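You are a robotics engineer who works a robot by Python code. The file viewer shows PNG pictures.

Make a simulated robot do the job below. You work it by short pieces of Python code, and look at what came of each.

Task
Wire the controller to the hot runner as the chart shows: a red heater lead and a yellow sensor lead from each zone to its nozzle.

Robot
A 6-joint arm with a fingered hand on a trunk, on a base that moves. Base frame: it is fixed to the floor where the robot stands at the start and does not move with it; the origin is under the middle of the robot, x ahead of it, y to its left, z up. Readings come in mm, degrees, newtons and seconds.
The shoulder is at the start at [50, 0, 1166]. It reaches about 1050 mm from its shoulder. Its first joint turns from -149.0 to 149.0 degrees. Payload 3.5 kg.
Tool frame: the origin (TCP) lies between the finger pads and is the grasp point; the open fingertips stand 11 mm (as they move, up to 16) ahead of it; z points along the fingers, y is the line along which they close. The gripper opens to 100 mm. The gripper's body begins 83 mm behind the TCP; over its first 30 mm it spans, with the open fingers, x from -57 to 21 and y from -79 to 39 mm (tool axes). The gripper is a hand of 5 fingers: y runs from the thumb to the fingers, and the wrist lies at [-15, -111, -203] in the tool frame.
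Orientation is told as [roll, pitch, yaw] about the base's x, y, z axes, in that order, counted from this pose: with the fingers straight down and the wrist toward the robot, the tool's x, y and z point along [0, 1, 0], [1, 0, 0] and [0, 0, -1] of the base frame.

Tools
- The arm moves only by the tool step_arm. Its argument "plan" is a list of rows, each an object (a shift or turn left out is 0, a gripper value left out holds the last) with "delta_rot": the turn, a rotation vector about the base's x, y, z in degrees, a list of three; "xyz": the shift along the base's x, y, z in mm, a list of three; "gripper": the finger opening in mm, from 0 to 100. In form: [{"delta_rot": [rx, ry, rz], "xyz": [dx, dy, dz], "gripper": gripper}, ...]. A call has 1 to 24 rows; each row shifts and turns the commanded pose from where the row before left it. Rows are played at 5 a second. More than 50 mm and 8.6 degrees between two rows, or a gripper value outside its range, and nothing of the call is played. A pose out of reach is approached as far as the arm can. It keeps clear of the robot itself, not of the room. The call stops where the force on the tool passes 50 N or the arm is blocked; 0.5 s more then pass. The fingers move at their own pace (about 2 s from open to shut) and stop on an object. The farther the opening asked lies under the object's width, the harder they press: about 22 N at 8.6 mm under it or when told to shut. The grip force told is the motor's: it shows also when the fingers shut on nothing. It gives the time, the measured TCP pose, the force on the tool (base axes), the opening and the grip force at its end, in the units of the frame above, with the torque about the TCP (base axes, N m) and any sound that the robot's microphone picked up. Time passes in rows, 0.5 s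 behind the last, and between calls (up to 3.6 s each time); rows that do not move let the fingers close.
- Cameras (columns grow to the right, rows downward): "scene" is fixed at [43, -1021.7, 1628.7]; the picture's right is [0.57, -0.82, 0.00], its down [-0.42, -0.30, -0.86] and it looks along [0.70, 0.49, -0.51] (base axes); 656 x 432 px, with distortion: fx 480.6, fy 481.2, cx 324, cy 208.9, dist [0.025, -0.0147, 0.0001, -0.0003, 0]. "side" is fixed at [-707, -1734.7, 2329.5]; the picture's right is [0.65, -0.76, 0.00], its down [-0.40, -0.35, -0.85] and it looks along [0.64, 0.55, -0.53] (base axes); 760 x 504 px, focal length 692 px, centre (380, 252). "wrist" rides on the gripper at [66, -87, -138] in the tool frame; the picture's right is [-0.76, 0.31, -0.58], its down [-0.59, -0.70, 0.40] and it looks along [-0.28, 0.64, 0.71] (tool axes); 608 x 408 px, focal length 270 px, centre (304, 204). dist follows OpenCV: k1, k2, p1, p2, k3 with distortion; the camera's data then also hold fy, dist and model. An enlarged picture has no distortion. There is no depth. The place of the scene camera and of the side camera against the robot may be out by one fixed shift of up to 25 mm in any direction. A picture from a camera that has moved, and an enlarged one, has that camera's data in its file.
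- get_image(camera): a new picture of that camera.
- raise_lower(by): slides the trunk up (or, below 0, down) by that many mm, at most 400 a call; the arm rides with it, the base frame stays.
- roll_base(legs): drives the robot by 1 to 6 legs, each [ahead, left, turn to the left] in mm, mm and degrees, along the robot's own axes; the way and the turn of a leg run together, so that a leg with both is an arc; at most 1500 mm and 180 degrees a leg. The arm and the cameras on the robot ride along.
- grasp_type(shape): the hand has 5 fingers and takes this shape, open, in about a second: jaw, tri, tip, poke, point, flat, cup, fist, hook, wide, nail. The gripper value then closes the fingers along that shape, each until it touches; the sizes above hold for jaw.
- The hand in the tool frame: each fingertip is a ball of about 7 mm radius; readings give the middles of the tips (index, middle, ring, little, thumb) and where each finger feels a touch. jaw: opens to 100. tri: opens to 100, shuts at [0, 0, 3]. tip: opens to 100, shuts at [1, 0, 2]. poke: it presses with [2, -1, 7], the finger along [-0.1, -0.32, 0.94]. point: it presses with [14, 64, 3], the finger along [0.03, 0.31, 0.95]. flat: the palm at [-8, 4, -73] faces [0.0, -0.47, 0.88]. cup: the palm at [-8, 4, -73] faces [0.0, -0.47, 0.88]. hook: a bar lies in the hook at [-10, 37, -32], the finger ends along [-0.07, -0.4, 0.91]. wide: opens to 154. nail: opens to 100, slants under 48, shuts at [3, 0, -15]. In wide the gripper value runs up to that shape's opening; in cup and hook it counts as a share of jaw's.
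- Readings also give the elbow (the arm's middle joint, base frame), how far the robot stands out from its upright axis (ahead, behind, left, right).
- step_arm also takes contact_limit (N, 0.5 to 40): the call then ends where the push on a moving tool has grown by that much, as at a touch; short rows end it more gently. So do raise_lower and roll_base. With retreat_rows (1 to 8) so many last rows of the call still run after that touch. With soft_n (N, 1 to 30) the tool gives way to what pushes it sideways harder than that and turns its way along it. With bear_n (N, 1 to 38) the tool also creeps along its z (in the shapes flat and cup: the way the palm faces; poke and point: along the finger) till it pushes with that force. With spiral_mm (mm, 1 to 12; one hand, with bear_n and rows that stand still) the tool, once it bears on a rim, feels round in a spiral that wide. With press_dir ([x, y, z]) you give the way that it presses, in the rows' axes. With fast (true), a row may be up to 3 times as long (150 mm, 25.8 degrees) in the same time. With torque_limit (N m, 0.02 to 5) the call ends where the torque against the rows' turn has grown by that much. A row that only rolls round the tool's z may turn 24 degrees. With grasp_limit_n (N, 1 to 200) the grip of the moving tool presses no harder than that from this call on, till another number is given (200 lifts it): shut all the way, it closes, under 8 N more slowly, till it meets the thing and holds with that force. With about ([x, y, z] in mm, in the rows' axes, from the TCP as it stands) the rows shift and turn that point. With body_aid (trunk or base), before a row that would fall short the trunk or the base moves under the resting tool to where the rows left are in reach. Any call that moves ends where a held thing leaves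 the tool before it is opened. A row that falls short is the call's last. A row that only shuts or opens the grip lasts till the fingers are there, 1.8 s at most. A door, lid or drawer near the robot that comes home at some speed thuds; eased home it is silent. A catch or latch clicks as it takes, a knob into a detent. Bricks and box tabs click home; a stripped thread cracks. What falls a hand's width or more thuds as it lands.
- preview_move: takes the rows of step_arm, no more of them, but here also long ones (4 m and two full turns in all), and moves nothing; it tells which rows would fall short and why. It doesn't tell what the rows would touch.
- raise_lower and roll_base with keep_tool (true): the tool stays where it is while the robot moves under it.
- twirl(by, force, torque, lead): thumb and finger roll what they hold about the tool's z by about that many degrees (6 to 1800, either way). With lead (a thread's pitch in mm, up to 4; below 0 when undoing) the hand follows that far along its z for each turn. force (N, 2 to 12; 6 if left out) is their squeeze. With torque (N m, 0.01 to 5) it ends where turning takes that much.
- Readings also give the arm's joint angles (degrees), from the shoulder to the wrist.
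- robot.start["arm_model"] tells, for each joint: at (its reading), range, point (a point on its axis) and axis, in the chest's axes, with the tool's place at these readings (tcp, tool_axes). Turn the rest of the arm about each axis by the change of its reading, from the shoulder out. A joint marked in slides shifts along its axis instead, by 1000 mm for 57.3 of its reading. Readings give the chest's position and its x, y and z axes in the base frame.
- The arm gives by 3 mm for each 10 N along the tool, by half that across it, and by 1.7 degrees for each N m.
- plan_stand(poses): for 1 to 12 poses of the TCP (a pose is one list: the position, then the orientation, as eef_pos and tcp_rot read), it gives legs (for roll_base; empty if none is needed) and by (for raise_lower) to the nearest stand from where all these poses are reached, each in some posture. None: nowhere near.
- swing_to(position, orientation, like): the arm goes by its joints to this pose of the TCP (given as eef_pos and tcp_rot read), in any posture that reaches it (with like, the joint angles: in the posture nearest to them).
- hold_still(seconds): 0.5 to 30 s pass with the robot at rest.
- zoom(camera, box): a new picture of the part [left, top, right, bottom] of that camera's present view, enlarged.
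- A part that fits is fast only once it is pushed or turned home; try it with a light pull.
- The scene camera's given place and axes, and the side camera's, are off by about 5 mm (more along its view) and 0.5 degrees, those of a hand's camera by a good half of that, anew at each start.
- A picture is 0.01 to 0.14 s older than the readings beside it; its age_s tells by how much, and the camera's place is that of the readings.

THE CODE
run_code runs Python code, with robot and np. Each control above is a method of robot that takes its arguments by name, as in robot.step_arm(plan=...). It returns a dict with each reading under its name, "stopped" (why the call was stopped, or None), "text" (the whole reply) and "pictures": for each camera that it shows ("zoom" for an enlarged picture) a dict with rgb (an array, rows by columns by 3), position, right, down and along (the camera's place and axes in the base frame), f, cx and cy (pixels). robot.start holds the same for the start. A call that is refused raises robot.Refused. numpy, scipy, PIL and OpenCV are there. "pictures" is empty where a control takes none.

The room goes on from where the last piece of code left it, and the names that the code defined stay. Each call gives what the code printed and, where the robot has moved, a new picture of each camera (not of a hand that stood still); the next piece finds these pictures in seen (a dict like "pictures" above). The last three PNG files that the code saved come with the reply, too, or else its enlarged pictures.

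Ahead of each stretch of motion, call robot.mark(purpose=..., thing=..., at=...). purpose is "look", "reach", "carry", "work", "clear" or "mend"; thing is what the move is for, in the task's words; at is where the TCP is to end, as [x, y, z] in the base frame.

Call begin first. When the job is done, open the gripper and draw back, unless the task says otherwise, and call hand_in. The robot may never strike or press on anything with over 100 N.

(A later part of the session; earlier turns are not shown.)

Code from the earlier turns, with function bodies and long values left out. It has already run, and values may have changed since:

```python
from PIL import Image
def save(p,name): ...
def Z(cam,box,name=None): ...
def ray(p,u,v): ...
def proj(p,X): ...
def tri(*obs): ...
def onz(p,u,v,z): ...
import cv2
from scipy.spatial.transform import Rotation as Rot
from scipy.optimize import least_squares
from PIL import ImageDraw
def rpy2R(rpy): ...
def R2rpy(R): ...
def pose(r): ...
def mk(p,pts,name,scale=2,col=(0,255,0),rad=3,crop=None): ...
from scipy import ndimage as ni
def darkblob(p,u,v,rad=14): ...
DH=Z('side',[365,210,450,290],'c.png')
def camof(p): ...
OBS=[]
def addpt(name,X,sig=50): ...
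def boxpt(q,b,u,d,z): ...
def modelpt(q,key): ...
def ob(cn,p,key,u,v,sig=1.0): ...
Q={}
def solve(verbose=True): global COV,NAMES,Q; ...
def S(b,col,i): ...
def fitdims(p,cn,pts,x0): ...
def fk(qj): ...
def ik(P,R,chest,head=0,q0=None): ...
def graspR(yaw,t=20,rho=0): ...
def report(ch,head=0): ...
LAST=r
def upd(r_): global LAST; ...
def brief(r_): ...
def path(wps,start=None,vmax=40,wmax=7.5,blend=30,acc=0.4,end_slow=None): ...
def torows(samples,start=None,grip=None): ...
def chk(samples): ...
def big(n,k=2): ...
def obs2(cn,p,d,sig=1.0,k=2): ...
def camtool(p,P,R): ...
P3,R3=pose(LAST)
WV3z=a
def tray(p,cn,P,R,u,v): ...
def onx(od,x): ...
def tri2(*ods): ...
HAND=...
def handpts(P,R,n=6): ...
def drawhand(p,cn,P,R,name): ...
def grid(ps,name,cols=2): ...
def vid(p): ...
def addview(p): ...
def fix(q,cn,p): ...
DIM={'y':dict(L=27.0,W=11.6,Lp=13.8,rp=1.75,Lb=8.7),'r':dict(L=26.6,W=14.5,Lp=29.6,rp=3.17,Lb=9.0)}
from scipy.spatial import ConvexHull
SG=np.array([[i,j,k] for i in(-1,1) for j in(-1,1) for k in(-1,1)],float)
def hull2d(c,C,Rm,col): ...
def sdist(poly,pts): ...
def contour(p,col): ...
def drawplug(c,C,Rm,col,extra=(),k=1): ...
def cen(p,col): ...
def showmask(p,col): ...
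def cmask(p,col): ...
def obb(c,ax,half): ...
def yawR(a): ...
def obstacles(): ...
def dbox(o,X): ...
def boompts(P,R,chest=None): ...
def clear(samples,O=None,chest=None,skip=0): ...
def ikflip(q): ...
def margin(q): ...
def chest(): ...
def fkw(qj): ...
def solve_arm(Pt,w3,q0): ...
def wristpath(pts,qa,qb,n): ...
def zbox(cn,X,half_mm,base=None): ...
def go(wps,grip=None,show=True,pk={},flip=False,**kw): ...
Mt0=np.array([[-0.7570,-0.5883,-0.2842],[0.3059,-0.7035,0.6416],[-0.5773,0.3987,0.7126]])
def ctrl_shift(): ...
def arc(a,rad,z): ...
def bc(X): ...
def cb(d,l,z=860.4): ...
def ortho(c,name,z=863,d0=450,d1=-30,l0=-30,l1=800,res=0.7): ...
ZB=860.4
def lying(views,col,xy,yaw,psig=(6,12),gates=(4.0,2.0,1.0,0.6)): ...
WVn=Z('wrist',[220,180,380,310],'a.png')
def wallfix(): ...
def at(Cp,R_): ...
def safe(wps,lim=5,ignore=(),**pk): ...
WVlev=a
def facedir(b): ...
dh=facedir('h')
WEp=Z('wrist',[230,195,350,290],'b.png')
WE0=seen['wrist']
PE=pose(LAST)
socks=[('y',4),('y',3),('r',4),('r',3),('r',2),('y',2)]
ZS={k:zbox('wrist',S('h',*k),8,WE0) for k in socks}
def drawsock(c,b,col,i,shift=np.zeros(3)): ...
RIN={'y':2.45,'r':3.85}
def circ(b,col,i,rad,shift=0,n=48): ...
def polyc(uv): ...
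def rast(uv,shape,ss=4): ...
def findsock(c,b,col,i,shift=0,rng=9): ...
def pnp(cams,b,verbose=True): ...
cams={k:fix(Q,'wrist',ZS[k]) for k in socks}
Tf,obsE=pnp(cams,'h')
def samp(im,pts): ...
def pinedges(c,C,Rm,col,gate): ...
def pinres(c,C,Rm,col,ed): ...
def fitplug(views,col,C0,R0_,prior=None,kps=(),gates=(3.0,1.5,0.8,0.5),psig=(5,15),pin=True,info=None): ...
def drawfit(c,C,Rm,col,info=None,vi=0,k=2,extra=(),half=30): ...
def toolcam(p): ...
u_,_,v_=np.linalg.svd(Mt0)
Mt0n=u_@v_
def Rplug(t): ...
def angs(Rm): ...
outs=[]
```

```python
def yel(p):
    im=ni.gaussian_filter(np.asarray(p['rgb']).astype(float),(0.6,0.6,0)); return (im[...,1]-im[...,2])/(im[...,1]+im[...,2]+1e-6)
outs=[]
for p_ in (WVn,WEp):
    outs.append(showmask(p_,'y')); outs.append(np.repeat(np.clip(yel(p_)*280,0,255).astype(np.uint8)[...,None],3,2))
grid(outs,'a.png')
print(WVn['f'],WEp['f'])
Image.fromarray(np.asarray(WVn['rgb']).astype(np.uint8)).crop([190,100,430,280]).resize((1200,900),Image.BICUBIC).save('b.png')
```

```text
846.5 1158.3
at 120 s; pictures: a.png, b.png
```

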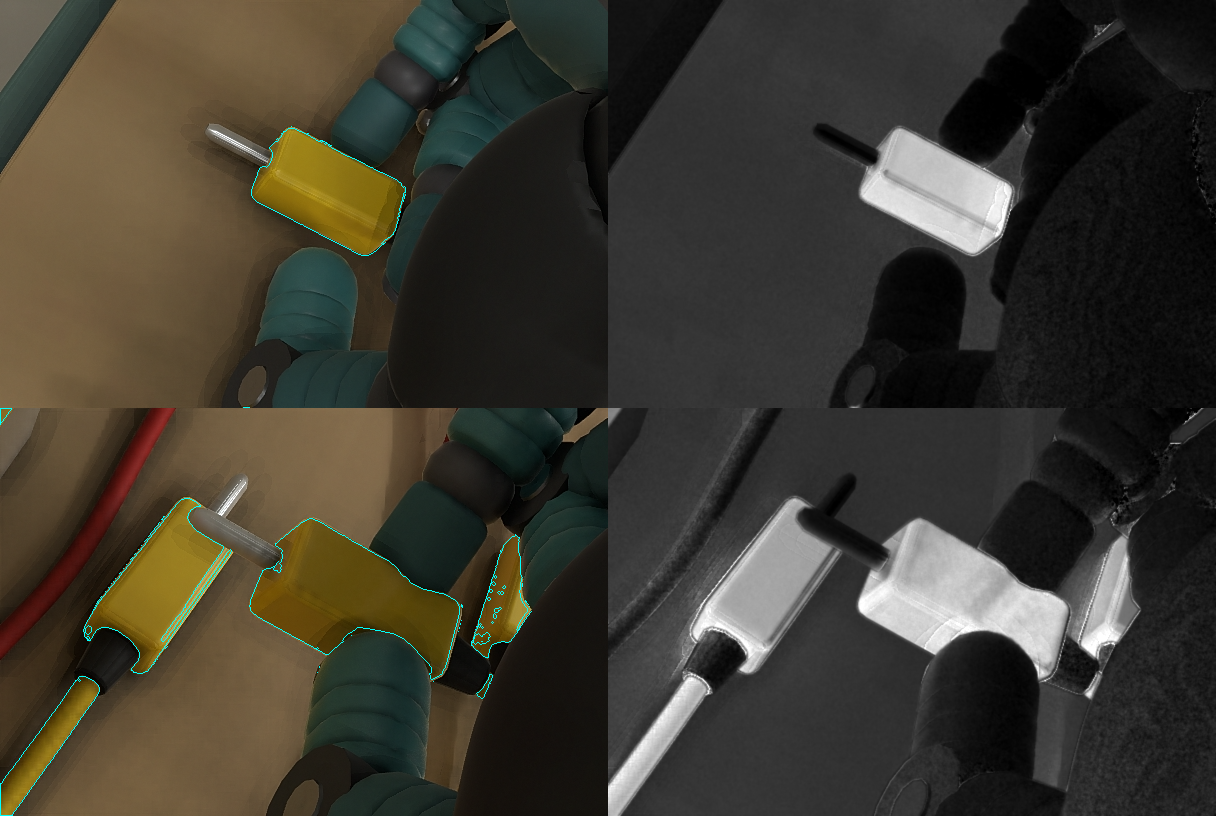

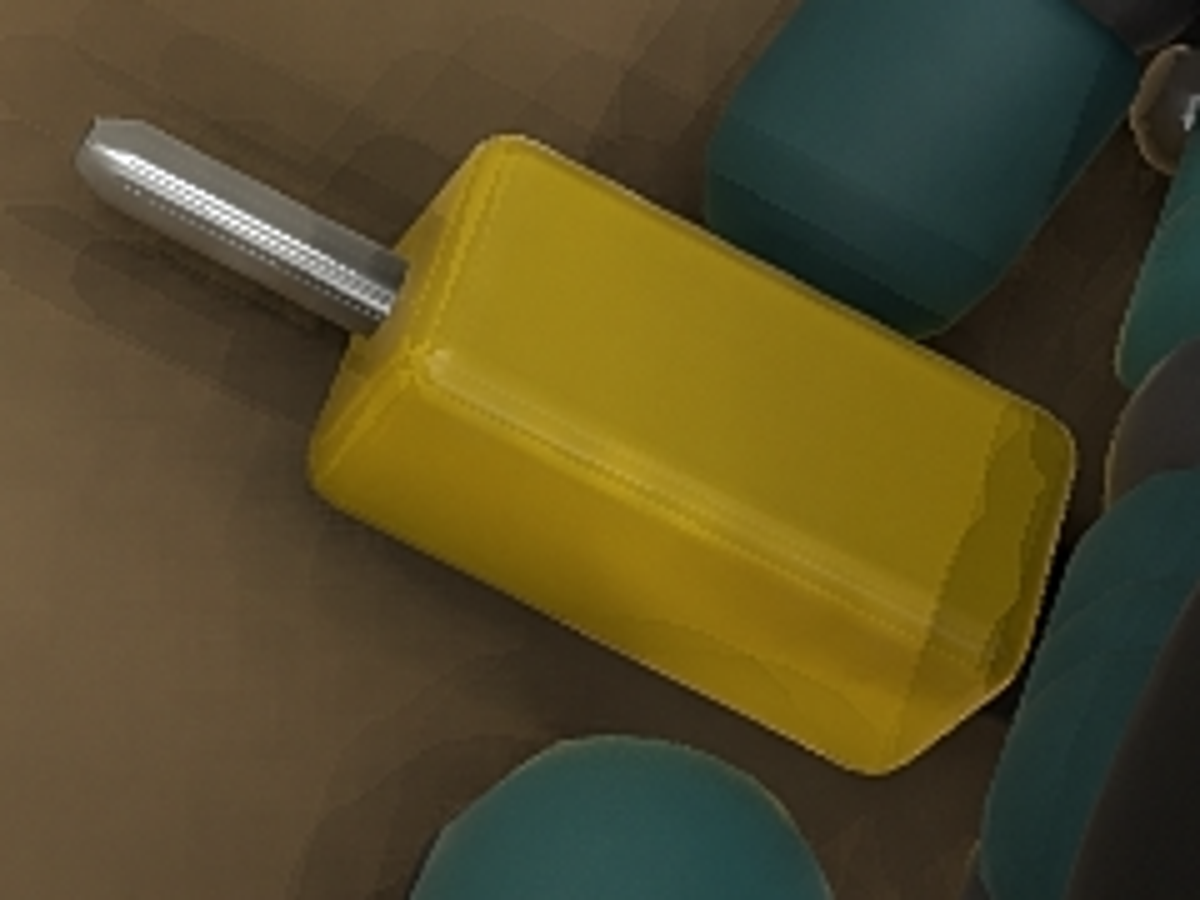

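```python
def hull2d(c,C,Rm,col):
    d=DIM[col]; rr=d.get('RR',1.3); X=C+(SG*[d['L']/2-rr,d['W']/2-rr,d['W']/2-rr])@Rm.T
    uv=proj(c,X); h=ConvexHull(uv); return uv[h.vertices],rr*c['f']/((C-c['position'])@c['along'])
def calib(c,col,C0,R0_,keys=('L','W','RR','Lp','rp'),fixdepth=True):
    d=DIM[col]; d.setdefault('RR',1.3); pts0,n0=contour(c,col); x=np.r_[np.zeros(6),[d[k] for k in keys]]; up=R0_[:,2]
    def PR(x):
        for k,v in zip(keys,x[6:]): d[k]=v
        return C0+x[:3],Rot.from_rotvec(np.radians(x[3:6])).as_matrix()@R0_
    for gate in (3,1.5,0.8,0.5,0.4):
        C,Rm=PR(x); ppm=c['f']/((C-c['position'])@c['along']); poly,rpx=hull2d(c,C,Rm,col)
        sd=sdist(poly,pts0)-rpx; gn=(sdist(poly,pts0+n0*0.5)-sdist(poly,pts0-n0*0.5)); pts=pts0[(np.abs(sd)<gate*ppm)&(gn>0.8)]
        ed=pinedges(c,C,Rm,col,min(gate,1.5)) if gate<2 else []
        def f(x):
            C,Rm=PR(x); poly,rpx=hull2d(c,C,Rm,col)
            return np.r_[sdist(poly,pts)-rpx,pinres(c,C,Rm,col,ed),x[:3]@up/0.01,Rm[:,0]@up/0.0005,Rm[:,1]@up/0.0005,(x[6:]-x0)/3]
        x0=x[6:].copy(); s=least_squares(f,x,loss='soft_l1',diff_step=None); x=s.x
    C,Rm=PR(x); print({k:round(float(d[k]),2) for k in keys},C,angs(Rm),len(pts),len(ed),np.sqrt((s.fun[:len(pts)]**2).mean()).round(2))
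    return C,Rm,dict(sel=[(pts,ppm,ed)])
Ppick=np.array([875.9,62.6,852.2]); Rpick=rpy2R([11.9,0,7.7])
C0_=Rpick.T@(np.array([876,63,ZB+5.7])-Ppick); R0_=Rpick.T@(yawR(97.7)@np.diag([1,-1,-1]))
c=toolcam(WVn); C,Rm,inf=calib(c,'y',C0_,R0_)
o1=drawfit(c,C,Rm,'y',inf,k=3,half=25)
C0_=R3.T@(np.array([663,27,ZB+5.7])-P3); R0_=R3.T@(yawR(98.7)@np.diag([1,-1,-1]))
c=toolcam(WV3z); C,Rm,inf=calib(c,'y',C0_,R0_)
grid([o1,drawfit(c,C,Rm,'y',inf,k=3,half=25)],'a.png')
```

```text
{'L': 27.77, 'W': 13.22, 'RR': 2.32, 'Lp': 13.38, 'rp': 1.74} [  4.    1.7 -13.4] [11.9 -1.6  0.3] 364 39 0.67
{'L': 28.16, 'W': 13.37, 'RR': 2.32, 'Lp': 13.67, 'rp': 2.26} [1.5 0.4 8. ] [20.  -2.2  0.9] 392 34 0.66
at 120 s; pictures: a.png
```

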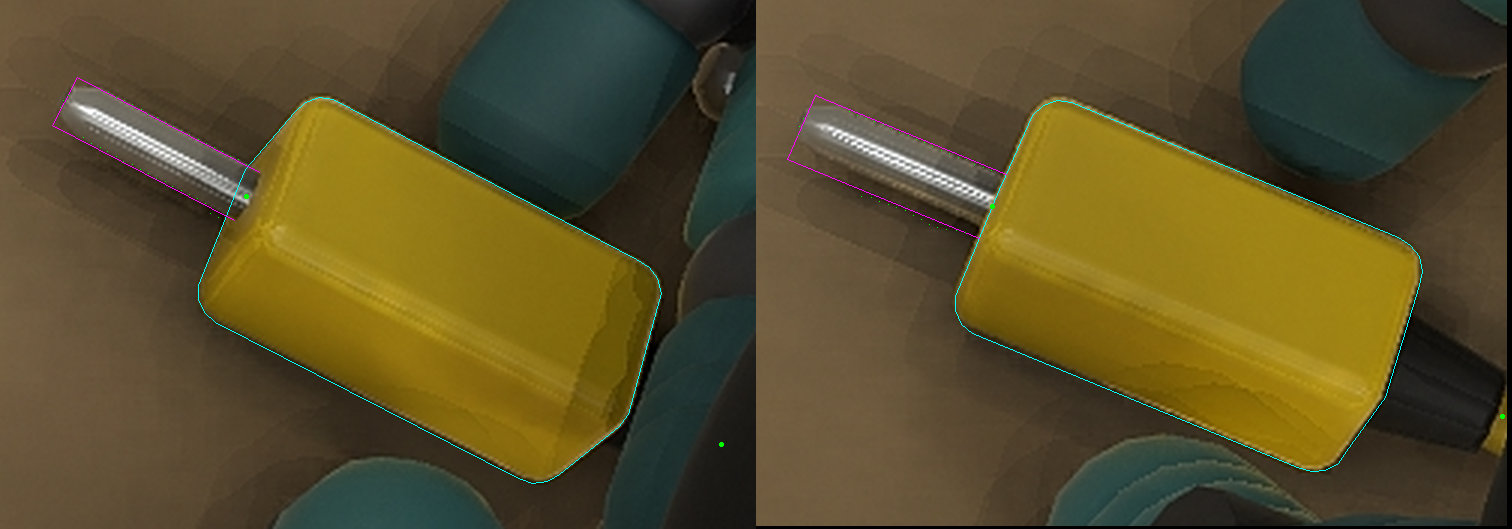

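```python
DIM['y'].update(L=27.9,W=13.1,RR=2.2,Lp=13.6,rp=1.75); DIM['r'].update(L=27.9,W=16.1,RR=2.4,Lp=29.6,rp=3.17)
HY,HR=6.5,8.0
OBS[:]=[(o[0],o[1],('b',o[2][1],HY if o[2][1][0]=='y' else HR if o[2][1][0]=='r' else 0),*o[3:]) if isinstance(o[2],tuple) and o[2][0]=='b' else o for o in OBS]
solve()
def pinedges(c,C,Rm,col,gate):
    d=DIM[col]; im=ni.gaussian_filter(np.asarray(c['rgb']).astype(float),(0.7,0.7,0)); A=Rm[:,0]; out=[]
    ppm=c['f']/((C+A*20-c['position'])@c['along']); g=max(gate*ppm,3.0); ts=np.arange(g,-g-3,-0.25)
    ch=lambda x:x/(x.sum(-1,keepdims=True)+1e-6)*250
    def scan(p0,n):
        pr=samp(im,p0+ts[:,None]*n); ref=samp(im,p0+np.array([g+0.5,g+1.5])[:,None]*n).mean(0)
        dd=np.linalg.norm(ch(pr)-ch(ref),axis=-1); k=np.argmax(dd>7)
        if dd[k]<=7 or k==0: return None
        top=dd[k:k+9].max()
        if top<11: return None
        k=np.argmax(dd>top/2); return p0+ts[k]*n
    for s_ in np.arange(1.0,d['Lp']-2.2,0.6 if col=='y' else 1.0):
        X=C+A*(d['L']/2+s_); N=np.cross(A,X-c['position']); N/=np.linalg.norm(N)
        for sg in (1,-1):
            p0=proj(c,X+sg*N*d['rp']); n=proj(c,X+sg*N*(d['rp']+0.1))-p0; n/=np.linalg.norm(n); e=scan(p0,n)
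            if e is not None: out.append((sg,s_,e))
    X=C+A*(d['L']/2+d['Lp']); N=np.cross(A,X-c['position']); N/=np.linalg.norm(N)
    for o_ in (-0.3,-0.15,0,0.15,0.3):
        p0=proj(c,X+N*o_*d['rp']); n=proj(c,X+A+N*o_*d['rp'])-p0; n/=np.linalg.norm(n); e=scan(p0,n)
        if e is not None: out.append((0,o_,e))
    return out
for p_,(P_,R_x),xy,yw in ((WVn,(Ppick,Rpick),[876,63],97.7),(WV3z,(P3,R3),[663,27],98.7)):
    C0_=R_x.T@(np.array([*xy,ZB+6.5])-P_); R0_=R_x.T@(yawR(yw)@np.diag([1,-1,-1])); keep=dict(DIM['y'])
    calib(toolcam(p_),'y',C0_,R0_,keys=('L','W','RR','Lp')); DIM['y'].update(keep)
outs=[]
for nm,p_,C0_,t_ in (('pick',WVn,[4,2,-14],12),('y1',WV3z,[1.5,0,7],20),('lev',WVlev,[6,0,-14],12),('E',WEp,[6,0,-14],8)):
    inf={}; c=toolcam(p_); C,Rm,n=fitplug([c],'y',np.array(C0_,float),Rplug(t_),info=inf)
    print(nm,C,angs(Rm),'tip',C+Rm[:,0]*27.55,n,round(inf['cost'],1),np.sqrt(np.diag(inf['cov']))); outs.append(drawfit(c,C,Rm,'y',inf,half=25))
grid(outs,'a.png')
```

```text
z0=859.70±0.52 cx=806.73±0.56 cy=-276.87±0.51 ca=2.87±0.09 hx=981.66±0.71 hy=-373.20±0.58 ha=-81.24±0.08 s=44.95±0.06 zr=99.62±0.32 zy=44.66±0.32 W=238.21±0.60 H=144.53±0.40 Dc=109.02±0.42 Dh=108.09±1.48 sh_t0=4.83±5.51 sh_t1=-12.80±4.92 sh_t2=-1.99±4.86 scene_t0=-0.88±3.65 scene_r0=-0.48±0.05 scene_t1=-2.12±3.66 scene_r1=-0.08±0.07 scene_t2=6.01±6.59 scene_r2=-0.06±0.04 side_t0=2.77±3.75 side_r0=-0.24±0.06 side_t1=2.91±3.74 side_r1=-0.36±0.08 side_t2=-7.89±6.73 side_r2=0.12±0.04 wrist_t0=-0.63±0.46 wrist_r0=-0.04±0.07 wrist_t1=0.57±0.45 wrist_r1=0.03±0.07 wrist_t2=-5.32±0.63 wrist_r2=0.09±0.08
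rms 0.86 [('wrist', "('b', 'rt2', 8.0)", [2.9, 2.6]), ('wrist', "('k', 'c', 1, 0, 1)", [-2.5, 1.8]), ('wrist', "('b', 'yt3', 6.5)", [4.9, 1.2]), ('wrist', "('b', 'yt4', 6.5)", [3.7, 1.9]), ('wrist', "('b', 'yt3', 6.5)", [2.9, 1.1]), ('wrist', "('s', 'h', 'r', 3)", [2.9, -2.2]), ('wrist', "('s', 'h', 'y', 2)", [1.5, -3.3])]
{'L': 27.65, 'W': 13.16, 'RR': 2.31, 'Lp': 13.41} [  4.2   1.2 -14.1] [11.9 -1.6  0.3] 364 40 0.68
{'L': 28.11, 'W': 13.39, 'RR': 2.41, 'Lp': 13.72} [ 1.7 -0.   7.2] [20.  -1.2  0.6] 393 41 0.65
pick [  3.6   2.1 -12.9] [11.6 -1.6  4.9] tip [30.6  1.4 -7.3] [(360, 41)] 32.8 [0.1 0.1 0.2 1.3 0.8 0.6]
y1 [ 2.1 -0.6  6.2] [20.2 -1.   2.7] tip [28.  -1.  15.8] [(393, 40)] 35.9 [0.1 0.1 0.2 0.9 0.5 0.4]
lev [  7.4  -1.9 -14.3] [11.9 -2.7 -3.1] tip [34.3 -3.2 -8.6] [(285, 41)] 33.8 [0.1 0.2 0.2 0.9 1.  0.7]
E [  6.6   0.3 -11.6] [ 5.1 -3.4 -3.4] tip [34.  -1.4 -9.2] [(354, 27)] 30.9 [0.1 0.1 0.2 0.5 0.6 0.4]
at 120 s; pictures: a.png
```

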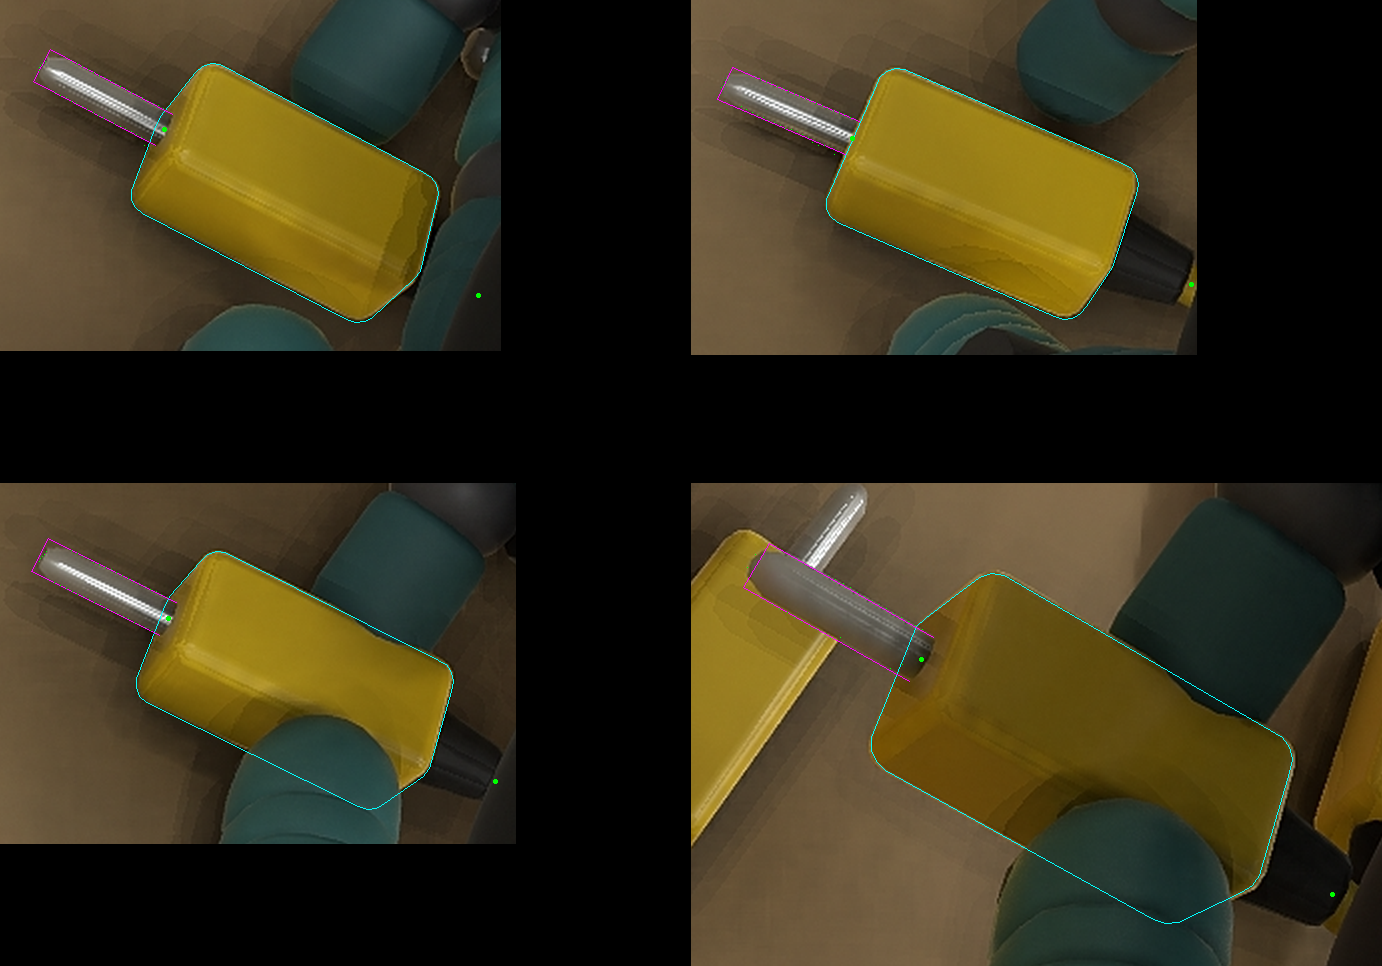

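```python
def chroma(p,col):
    im=ni.gaussian_filter(np.asarray(p['rgb']).astype(float),(0.6,0.6,0)); R_,G_,B_=im[...,0],im[...,1],im[...,2]
    return (G_-B_)/(G_+B_+1e-6) if col=='y' else (R_-G_)/(R_+G_+1e-6)
BIAS={'y':0.0,'r':0.0}
def contour(p,col):
    m=ni.binary_opening(cmask(p,col),iterations=1); ed=m&~ni.binary_erosion(m,border_value=1)
    yy,xx=np.nonzero(ed); g=ni.gaussian_filter(m.astype(float),1.5); gy,gx=np.gradient(g)
    n=-np.stack([gx[yy,xx],gy[yy,xx]],1); n/=np.linalg.norm(n,axis=1,keepdims=True)+1e-9
    p0=np.stack([xx,yy],1)+0.5
    if len(p0)==0: return p0,n
    # sub-pixel: half way between the colours on both sides
    im=ni.gaussian_filter(np.asarray(p['rgb']).astype(float),(0.5,0.5,0)); v=(im[...,1]-im[...,2]-0.2*(im[...,1]+im[...,2])) if col=='y' else (im[...,0]-im[...,1]-0.1*(im[...,0]+im[...,1]))
    ts=np.arange(3.5,-3.6,-0.25); pts=p0[:,None]+ts[None,:,None]*n[:,None]
    pr=ni.map_coordinates(v,[pts[...,1]-0.5,pts[...,0]-0.5],order=1,mode='nearest')
    half=(pr[:,:4].mean(1)+pr[:,-8:-2].mean(1))/2; k=np.clip(np.argmax(pr>half[:,None],1),1,None); i=np.arange(len(k))
    t=ts[k-1]-0.25*(half-pr[i,k-1])/(pr[i,k]-pr[i,k-1]+1e-9)
    ok=(pr[:,-8:-2].mean(1)-pr[:,:4].mean(1)>6)&(np.abs(t)<3)
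    return (p0+(t[:,None]-BIAS[col])*n)[ok],n[ok]
ZZ=[Z('wrist',b) for b in ([220,180,380,310],[230,195,350,290],[246,206,347,274])]
for b_ in (0.0,-0.5):
  BIAS['y']=b_
  for p_ in ZZ:
    inf={}; C,Rm,n=fitplug([toolcam(p_)],'y',np.array([6.6,0,-12.5]),Rplug(5),info=inf); print(b_,p_['f'],C,angs(Rm),'tip',C+Rm[:,0]*27.55,n,round(inf['cost'],1))
BIAS['y']=0
for p_,(P_,R_x),xy,yw in ((WVn,(Ppick,Rpick),[876,63],97.7),(WV3z,(P3,R3),[663,27],98.7)):
    C0_=R_x.T@(np.array([*xy,860.1+6.5])-P_); R0_=R_x.T@(yawR(yw)@np.diag([1,-1,-1])); keep=dict(DIM['y'])
    calib(toolcam(p_),'y',C0_,R0_,keys=('L','W','RR','Lp')); DIM['y'].update(keep)
```

```text
0.0 846.5 [  6.6   0.2 -11.6] [ 5.4 -3.  -3.5] tip [34.  -1.2 -9. ] [(255, 35)] 20.6
0.0 1158.3 [  6.6   0.2 -11.7] [ 4.8 -3.4 -3.1] tip [34.  -1.4 -9.4] [(352, 26)] 22.1
0.0 1618.2 [  6.7   0.  -11.9] [ 5.1 -3.2 -3.3] tip [34.1 -1.5 -9.5] [(501, 33)] 29.6
-0.5 846.5 [  7.   -0.5 -12.6] [ 5.1 -3.2 -2.6] tip [ 34.4  -2.  -10.2] [(255, 35)] 19.5
-0.5 1158.3 [  7.   -0.4 -12.5] [ 4.7 -3.5 -2.5] tip [ 34.4  -2.  -10.2] [(352, 28)] 20.2
-0.5 1618.2 [  6.9  -0.3 -12.4] [ 4.9 -3.3 -2.8] tip [ 34.3  -1.9 -10.1] [(501, 31)] 23.8
{'L': 27.49, 'W': 12.76, 'RR': 2.1, 'Lp': 13.54} [  4.1   1.4 -13.9] [11.9 -1.6  0.3] 364 40 0.4
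{'L': 27.85, 'W': 12.99, 'RR': 2.16, 'Lp': 13.8} [1.6 0.2 7.5] [20.  -1.2  0.6] 393 41 0.34
at 120 s; pictures: 208_zoom.png, 209_zoom.png, 210_zoom.png
```

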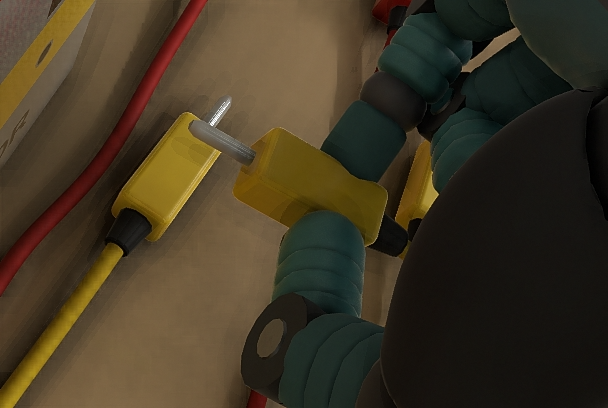

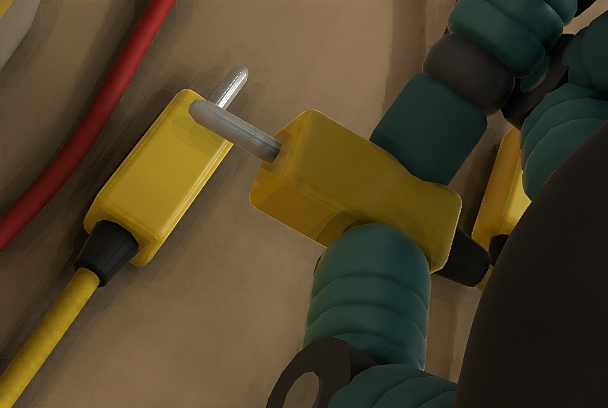

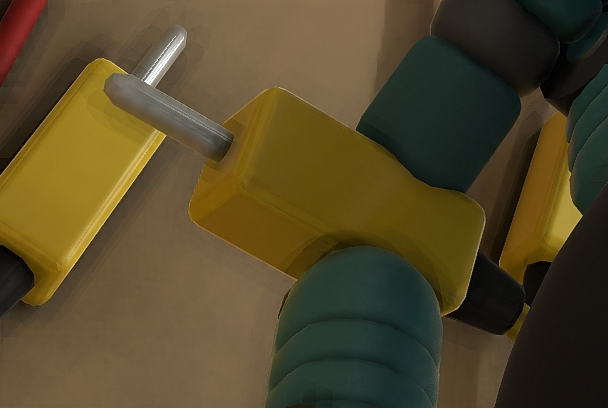

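```python
DIM['y'].update(L=28,W=13,RR=2.2,Lp=13.9); DIM['r'].update(L=28,W=16,RR=2.4,Lp=29.9); BIAS.update(y=-0.3,r=-0.3)
Pn,Rn=pose(LAST); camw=Pn+Rn@[66,-87,-138]
a=zbox('scene',camw,60); c=fix(Q,'scene',a); mk(c,[camw,camw+Rn@Mt0n[:,2]*-20],'a.png')
c=fix(Q,'side',DH)
# nozzle tips and collars from the side picture: they stand on the box's middle line
for i,(u,v) in enumerate([(505,88),(633,127),(765,167),(897,208),(1032,249)]):
    o,d=ray(c,u/2,v/2); U=yawR(Q['ha'])[:,0]; X0=boxpt(Q,'h',(i-2)*Q['s'],0,0); X=o+d*((X0-o)@U)/(d@U); print(((X-X0)@dh).round(1),X[2].round(1))
print(c['f'],78/2/c['f']*np.linalg.norm(X-o),52/2/c['f']*np.linalg.norm(X-o))
```

```text
55.5 1044.3
55.1 1044.6
55.8 1044.3
55.3 1044.3
55.3 1044.4
4361.9 22.6718104385244 15.1145402923496
at 120 s; pictures: a.png
```

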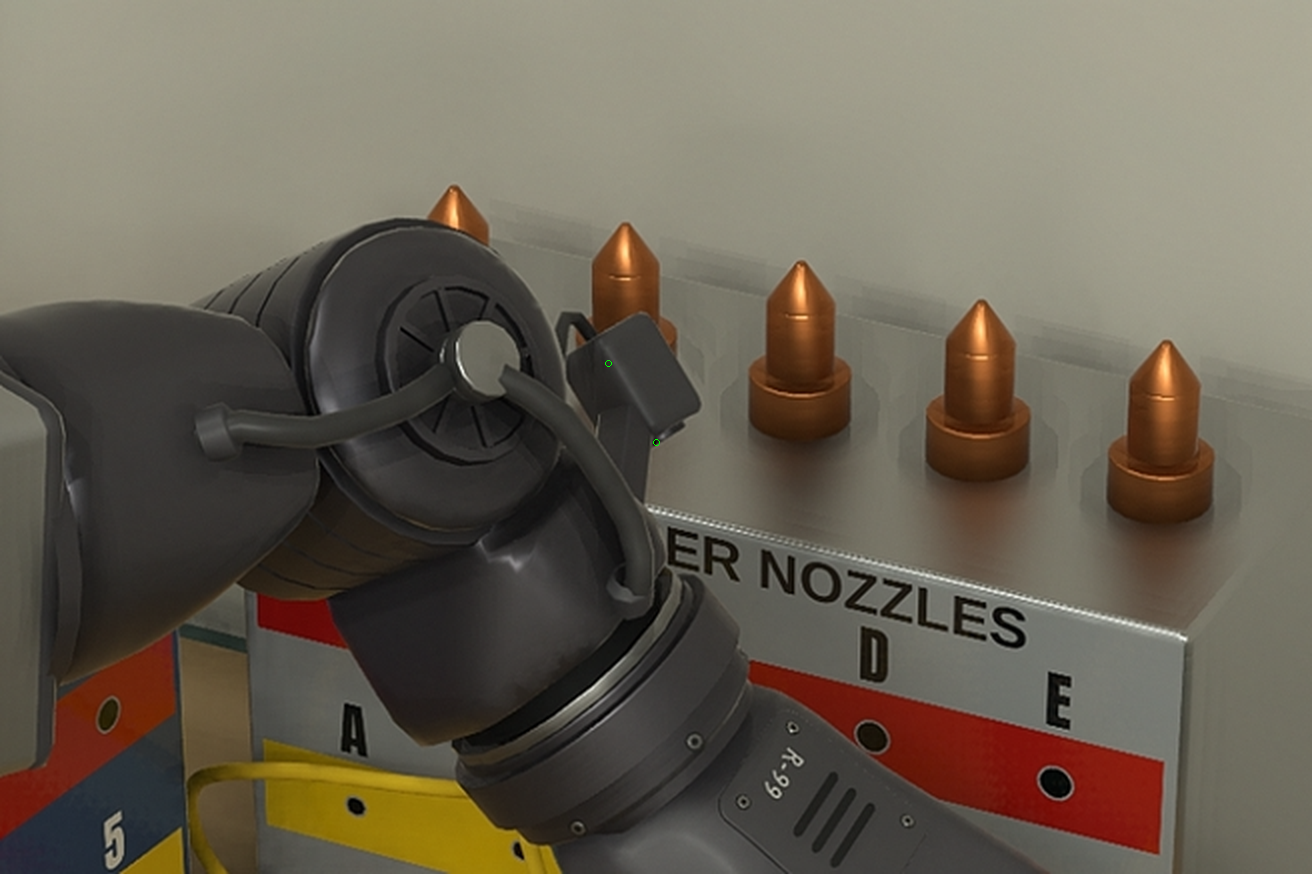

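```python
HAND[-1]=((69,-92,-148),(69,-93,-149),16)
def M_(c): return np.array([c['right'],c['down'],c['along']]).T
def toolfromcam(cw):
    ct=toolcam(cw); R_=M_(cw)@M_(ct).T; return cw['position']-R_@ct['position'],R_
def alignR(At,b,rho,keep_pitch=0.0,keep_yaw=0.0):
    """hand orientation that lays the plug's axis (At, tool frame) on the socket's axis"""
    t=np.degrees(np.arcsin(At[2]))+keep_pitch; yw=np.degrees(np.arctan2(At[1],At[0]))*(1-keep_yaw)
    a=np.array([np.cos(np.radians(t))*np.cos(np.radians(yw)),np.cos(np.radians(t))*np.sin(np.radians(yw)),np.sin(np.radians(t))])
    R_=graspR(Q[b+'a']+90,t,rho); v=R_@a; d=facedir(b); ax=np.cross(v,d)
    return Rot.from_rotvec(ax).as_matrix()@R_
def relrows(samples,start,grip=None): return torows(samples,start=start,grip=grip)
inf={}; Ct,Rt,n=fitplug([toolcam(ZZ[2])],'y',np.array([6.6,0,-12.5]),Rplug(5),info=inf); tipt=Ct+Rt[:,0]*(14+13.9); print(Ct,angs(Rt),tipt)
cams={k:fix(Q,'wrist',ZS[k]) for k in socks}; Tf,obsE=pnp(cams,'h')
Pc,Rc_=toolfromcam(fix(Q,'wrist',WE0)); print(Pc,pose(LAST)[0],R2rpy(Rc_),LAST['tcp_rot'])
sock=Tf(S('h','y',4)); dh=facedir('h'); U=yawR(Q['ha'])[:,0]
e=Pc+Rc_@tipt-sock; print('tip-socket: along,right,up',e@dh,e@U,e[2])
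Ri=alignR(Rt[:,0],'h',10,keep_pitch=1.5); Pi=sock-Ri@tipt
print(clear([(Pi+dh*14,Ri)]))
sm=path([(Pi-dh*14,Ri),(Pi-dh*4,Ri)],start=(Pc,Rc_),vmax=10,wmax=3,blend=4)
r=upd(robot.step_arm(plan=torows(sm,start=(Pc,Rc_)))); brief(r); print('aimed at',Pi-dh*4,R2rpy(Ri))
PB6=[246,206,347,274]
a=Z('wrist',PB6); inf={}; C2,R2_,n=fitplug([toolcam(a)],'y',Ct,Rt,info=inf); print(C2,angs(R2_),C2+R2_[:,0]*27.9)
save(a,'a.png'); Z('wrist',[130,120,430,340],'b.png')
```

```text
[  6.8  -0.2 -12.3] [ 4.2 -3.8 -1.2] [ 34.6  -2.1 -10.2]
shift [-0.13, -0.17, 0.34, 0.11, -0.01, 0.06] {('y', 4): (0.45, [-2.5, 2.0]), ('y', 3): (0.55, [-0.0, -0.2]), ('r', 4): (0.53, [-0.2, 0.9]), ('r', 3): (0.51, [4.7, -4.0]), ('r', 2): (0.43, [-1.0, 0.9]), ('y', 2): (0.76, [1.4, -2.4])}
[ 935.3 -474.7  888.5] [ 934.9 -472.5  887.8] [ 12.1   0.1 -81.1] [12.1, 0.2, -81.0]
tip-socket: along,right,up -29.56620551797351 1.3271255413497882 1.17411254566548
{'h': (3.5, 0, 2), 'nozzles': (-12.4, 0, 16), 'board': (36.2, 0, 3)}
stopped: None | t: 121.9 | eef_pos: [952.1, -466.1, 890.2] | tcp_rot: [5.1, 9.7, -85.1] | force: [-0.5, 0.5, -0.3] | moment: [0.01, 0.0, -0.02] | grip_width: 5.6 | grasp_force: 9.3 | fingertips: [[3.6, 9.8, -15.1], [-8.0, -14.8, -48.9], [-23.1, -19.1, -55.7], [-32.7, -16.9, -63.0], [2.1, -11.4, -15.2]] | touch: [[2.9, 6.8, -14.4], None, None, None, [2.8, -6.9, -12.6]] | joint angles: [13.8, 85.8, 0.0, 19.3, -25.4, -73.8, 77.9] | out of reach, approached as far as the arm can: row 7 (row 7: joint 3 at its end (1 is at the shoulder); short by 5.0 mm and 0.0 degrees) | joints allow a turn about the tool's z of: [0.0, -110.0]
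aimed at [ 957.9 -465.2  891.2] [  5.   10.  -85.1]
[  6.2  -0.3 -12.2] [ 4.9 -6.1 -1.8] [33.9 -3.3 -9.8]
at 122 s; pictures: scene, wrist, side, a.png, b.png
```

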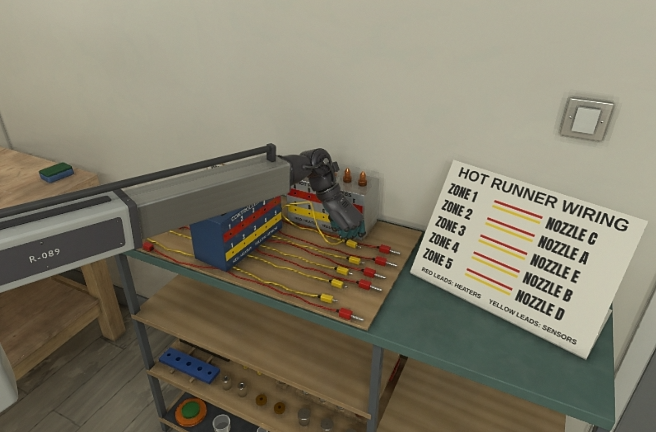

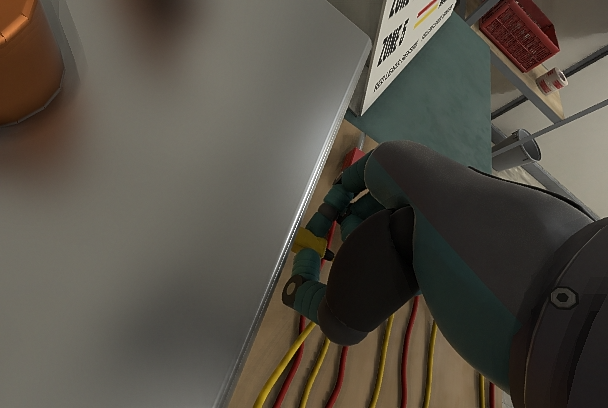

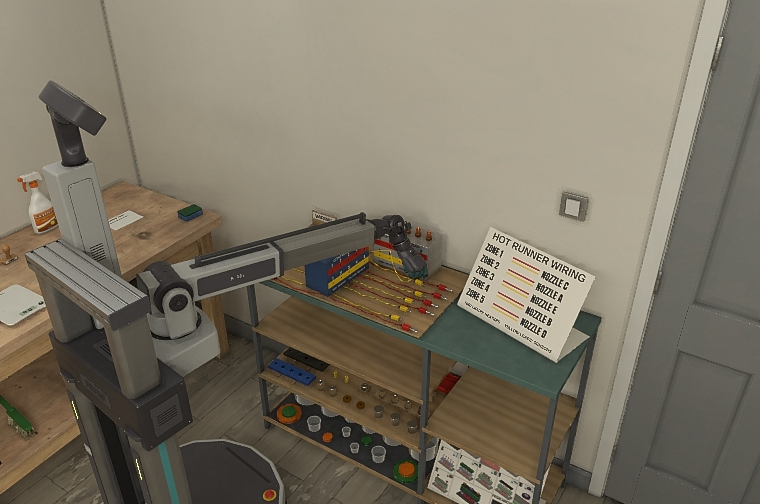

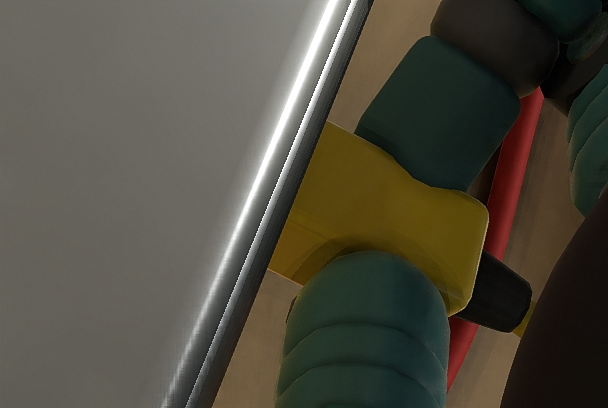

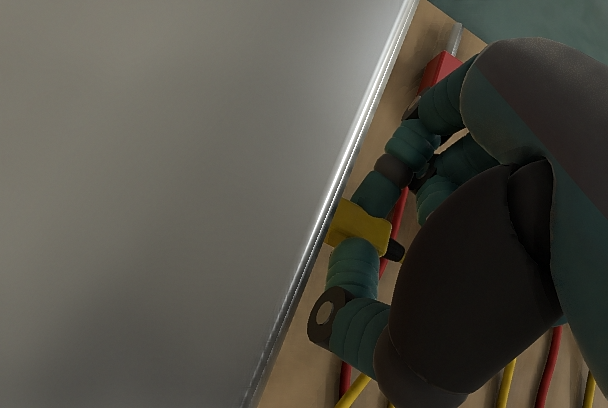

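```python
robot.mark(purpose='mend',thing='yellow sensor lead 5: get within reach of nozzle E',at=[915,-472,890])
Pn,Rn=pose(LAST)
r=go([(Pn-dh*38,Rn)],pk=dict(vmax=15),flip=True)
r=upd(robot.roll_base(legs=[[60,-30,0]],keep_tool=True)); brief(r); print(r['chest position'])
def measure(b,col,i,C0,R0_,name='a.png',socks=None,pb=None,show=True):
    w0=robot.get_image(camera='wrist')['pictures']['wrist']; c0=fix(Q,'wrist',w0); ks=[]
    for cc in 'yr':
        for j in range(5):
            X=S(b,cc,j); zz=(X-c0['position'])@c0['along']; u,v=proj(c0,X)
            if zz>45 and 12<u<330 and 12<v<396 and ((cc,j) not in FILLED[b]) and (socks is None or (cc,j) in socks): ks.append((cc,j))
    cams={k:fix(Q,'wrist',zbox('wrist',S(b,*k),12,w0)) for k in ks}
    Tf,obs=pnp(cams,b)
    d=DIM[col]; Lt=d['L']/2+d['Lp']; ct=toolcam(w0); mid=C0+R0_[:,0]*(Lt-d['L']/2-6)/2
    u,v=proj(ct,mid); hw=51 if col=='y' else 60; hh=int(round(hw*408/608))
    a=Z('wrist',[int(u)-hw,int(v)-hh,int(u)+hw,int(v)+hh]); inf={}; ca=toolcam(a)
    C,Rm,n=fitplug([ca],col,C0,R0_,info=inf); tip=C+Rm[:,0]*Lt
    Pc,Rc=toolfromcam(c0); sock=Tf(S(b,col,i)); dd=facedir(b); U=yawR(Q[b+'a'])[:,0]; e=Pc+Rc@tip-sock; A=Rc@Rm[:,0]
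    print('plug',C,angs(Rm),n,'cost',round(inf['cost'],1),'| tip',tip,'| tip-socket along,right,up',np.round([e@dd,e@U,e[2]],2).tolist(),'axis right,up deg',np.degrees([A@U,A[2]]))
    if show:
        o1=drawfit(ca,C,Rm,col,inf,k=1,half=26 if col=='y' else 34)
        sk=[drawsock(cams[k],b,*k,shift=Tf(S(b,*k))-S(b,*k)) for k in obs][:4]
        th=[np.array(Image.fromarray(x).resize((228,153),Image.LANCZOS)) for x in sk]
        while len(th)<4: th.append(np.zeros((153,228,3),np.uint8))
        grid([o1,np.vstack([np.hstack(th[:2]),np.hstack(th[2:])])],name)
    return dict(P=Pc,R=Rc,C=C,Rm=Rm,tip=tip,sock=sock,obs=obs,cams=cams,w0=w0,e=e,A=A,b=b,col=col,i=i,n=n,cost=inf['cost'])
FILLED={'c':set(),'h':set()}
m=measure('h','y',4,Ct,Rt)
```

```text
stopped: None | t: 123.2 | eef_pos: [912.6, -468.9, 889.3] | tcp_rot: [5.2, 9.8, -85.1] | force: [-0.1, -0.6, 0.6] | moment: [0.04, 0.0, 0.0] | grip_width: 5.5 | grasp_force: 10.3 | fingertips: [[3.6, 9.8, -15.1], [-8.0, -14.8, -48.9], [-23.1, -19.1, -55.7], [-32.7, -16.9, -63.0], [2.1, -11.4, -15.2]] | touch: [[3.4, 6.8, -14.3], None, None, None, [2.5, -6.0, -13.0]] | joint angles: [14.9, 85.6, 0.0, 17.2, -25.2, -73.1, 76.9] | joints allow a turn about the tool's z of: [20.0, -130.0]
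stopped: None | t: 125.1 | eef_pos: [915.1, -471.1, 889.7] | tcp_rot: [5.1, 9.8, -85.1] | force: [1.1, 0.0, -0.3] | moment: [-0.02, 0.02, 0.02] | grip_width: 5.5 | grasp_force: 9.5 | fingertips: [[3.6, 9.8, -15.1], [-8.0, -14.8, -48.9], [-23.1, -19.1, -55.7], [-32.7, -16.9, -63.0], [2.1, -11.4, -15.2]] | touch: [[3.1, 7.0, -14.1], None, None, None, [2.7, -6.6, -13.3]] | joint angles: [13.8, 85.2, 0.0, 13.5, -25.5, -73.2, 78.2]
[132.3, -227.2, 1165.7]
shift [1.84, 0.78, -0.06, -0.16, -0.03, 0.06] {('y', 2): (0.69, [-0.4, 0.0]), ('y', 3): (0.51, [0.5, 0.2]), ('y', 4): (0.51, [-0.0, -0.1]), ('r', 3): (0.43, [0.2, -0.3]), ('r', 4): (0.51, [-0.2, 0.2])}
plug [  6.2  -0.3 -12. ] [ 6.1 -5.3 -0.8] [(497, 37)] cost 23.7 | tip [33.8 -2.8 -9. ] | tip-socket along,right,up [-48.43, -1.56, -2.96] axis right,up deg [-1.6 -0.1]
at 125 s; pictures: scene, wrist, side, a.png
```

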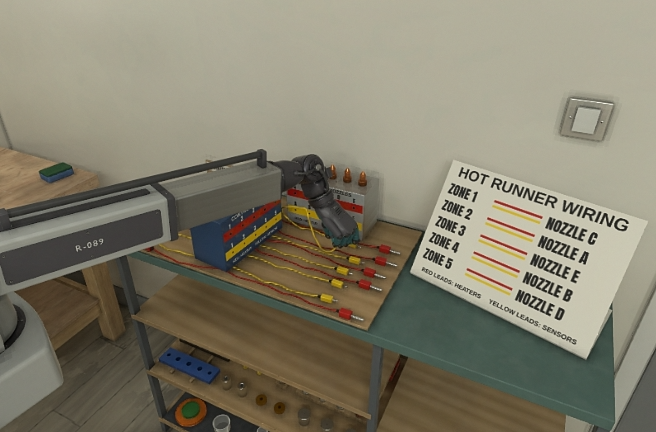

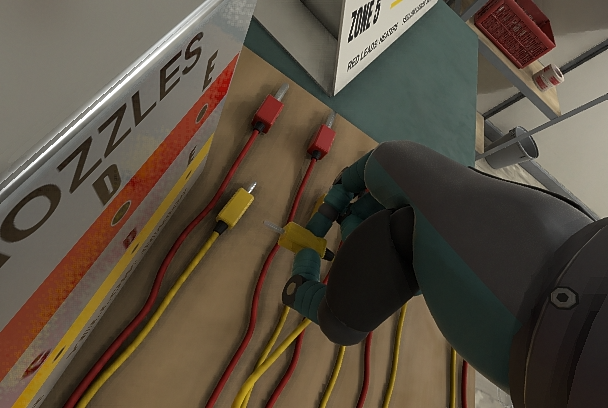

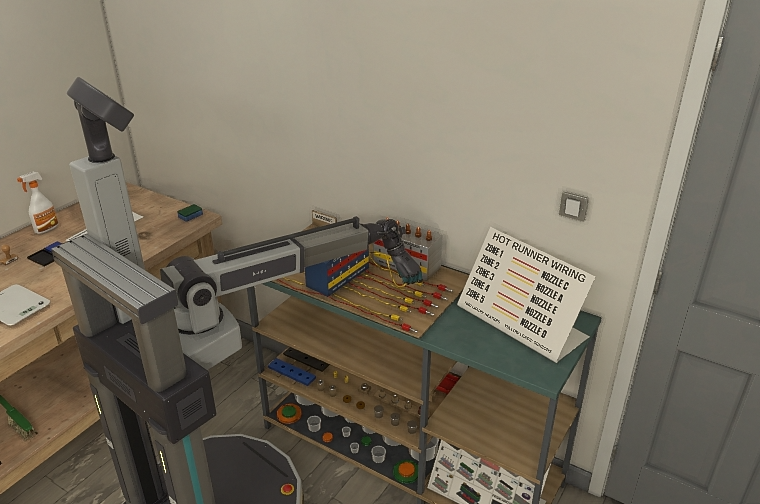

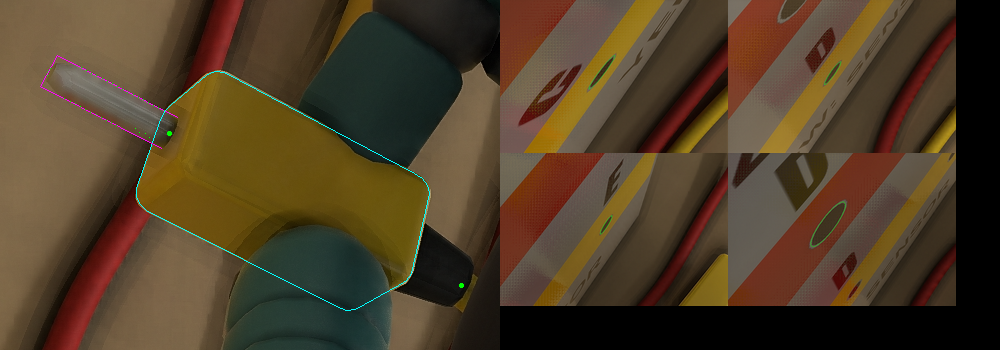

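```python
robot.mark(purpose='carry',thing='yellow sensor lead 5 into nozzle E',at=[975,-463,892])
def shiftrows(v,step=8):
    n=max(1,int(np.ceil(np.linalg.norm(v)/step))); return [{'xyz':[float(x) for x in np.array(v)/n]}]*n
def lateral(m):
    dd=facedir(m['b']); return -(m['e']-dd*(m['e']@dd))
r=upd(robot.step_arm(plan=shiftrows(lateral(m)+dh*5)+shiftrows(dh*6))); brief(r)
m=measure('h','y',4,m['C'],m['Rm'])
```

```text
stopped: None | t: 125.7 | eef_pos: [924.5, -468.5, 893.2] | tcp_rot: [5.0, 9.8, -85.2] | force: [-0.6, -0.9, -0.1] | moment: [0.01, -0.02, -0.01] | grip_width: 5.5 | grasp_force: 10.5 | fingertips: [[3.6, 9.8, -15.1], [-8.0, -14.8, -48.9], [-23.1, -19.1, -55.7], [-32.7, -16.9, -63.0], [2.1, -11.4, -15.2]] | touch: [[2.7, 7.1, -13.9], None, None, None, [3.1, -5.0, -14.0]] | joint angles: [13.6, 85.5, 0.0, 14.1, -25.5, -73.6, 78.2] | joints allow a turn about the tool's z of: [40.0, -160.0]
shift [1.45, 2.2, -0.07, -0.05, -0.01, 0.03] {('y', 2): (0.54, [-0.2, -0.3]), ('y', 3): (0.38, [0.1, 0.8]), ('y', 4): (0.35, [-0.0, -0.1]), ('r', 3): (0.33, [0.2, -0.1]), ('r', 4): (0.43, [-0.1, -0.1])}
plug [  6.2  -0.3 -12. ] [ 6.5 -5.  -1.2] [(490, 33)] cost 19.0 | tip [33.8 -2.7 -8.9] | tip-socket along,right,up [-38.95, 0.55, -0.04] axis right,up deg [-1.4 -0.6]
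at 126 s; pictures: scene, wrist, side, a.png
```

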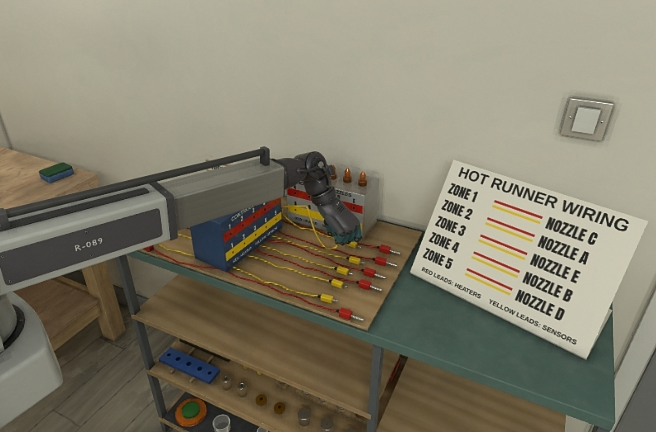

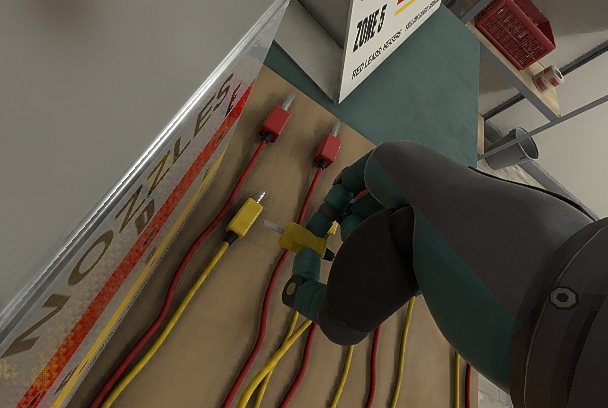

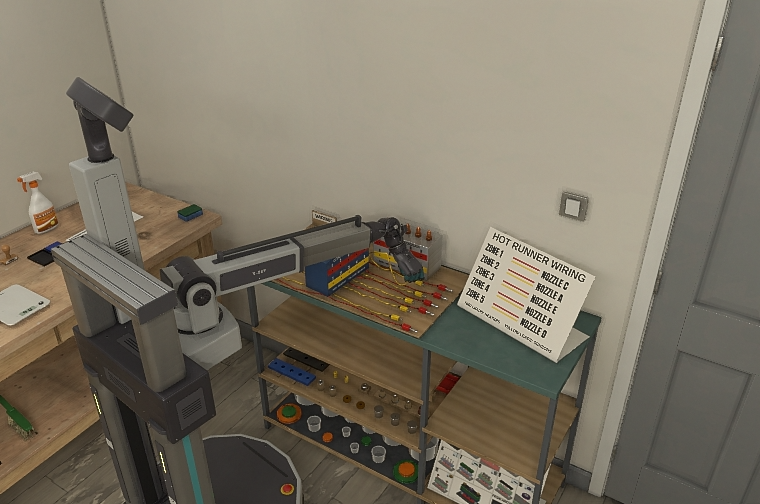

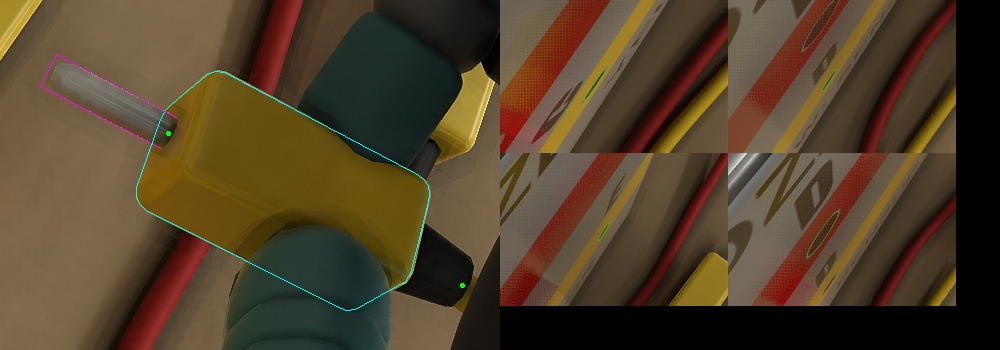

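```python
def travel(m,r_): return (np.array(r_['eef_pos'])-m['P0'])@facedir(m['b'])+m['e']@facedir(m['b'])
m['P0']=np.array(LAST['eef_pos'])
r=upd(robot.step_arm(plan=shiftrows(lateral(m)+dh*35,9))); print(travel(m,r),r['force'])
r=upd(robot.step_arm(plan=shiftrows(dh*10,1.25),contact_limit=3)); brief(r); print(travel(m,r))
```

```text
-3.2321644817055954 [0.2, 0.1, -0.4]
stopped: stopped in row 8: the force on the tool changed by as much as was asked; the commanded pose now lies on the row's line, as far along as the tool got | t: 129.3 | eef_pos: [967.0, -461.8, 892.4] | tcp_rot: [5.1, 9.8, -85.1] | force: [-2.2, 0.2, -0.7] | moment: [0.04, -0.02, -0.03] | grip_width: 5.7 | grasp_force: 10.1 | fingertips: [[3.6, 9.8, -15.1], [-8.0, -14.8, -48.9], [-23.1, -19.1, -55.7], [-32.7, -16.9, -63.0], [2.1, -11.4, -15.2]] | touch: [[2.9, 7.0, -14.4], None, None, None, [1.8, -5.4, -12.9]] | joint angles: [12.3, 85.8, 0.0, 16.4, -25.7, -74.4, 79.3] | joints allow a turn about the tool's z of: [20.0, -140.0] | stopped in row 8: the force on the tool changed by as much as was asked; the commanded pose now lies on the row's line, as far along as the tool got
4.074069472987553
at 129 s; pictures: scene, wrist, side
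```

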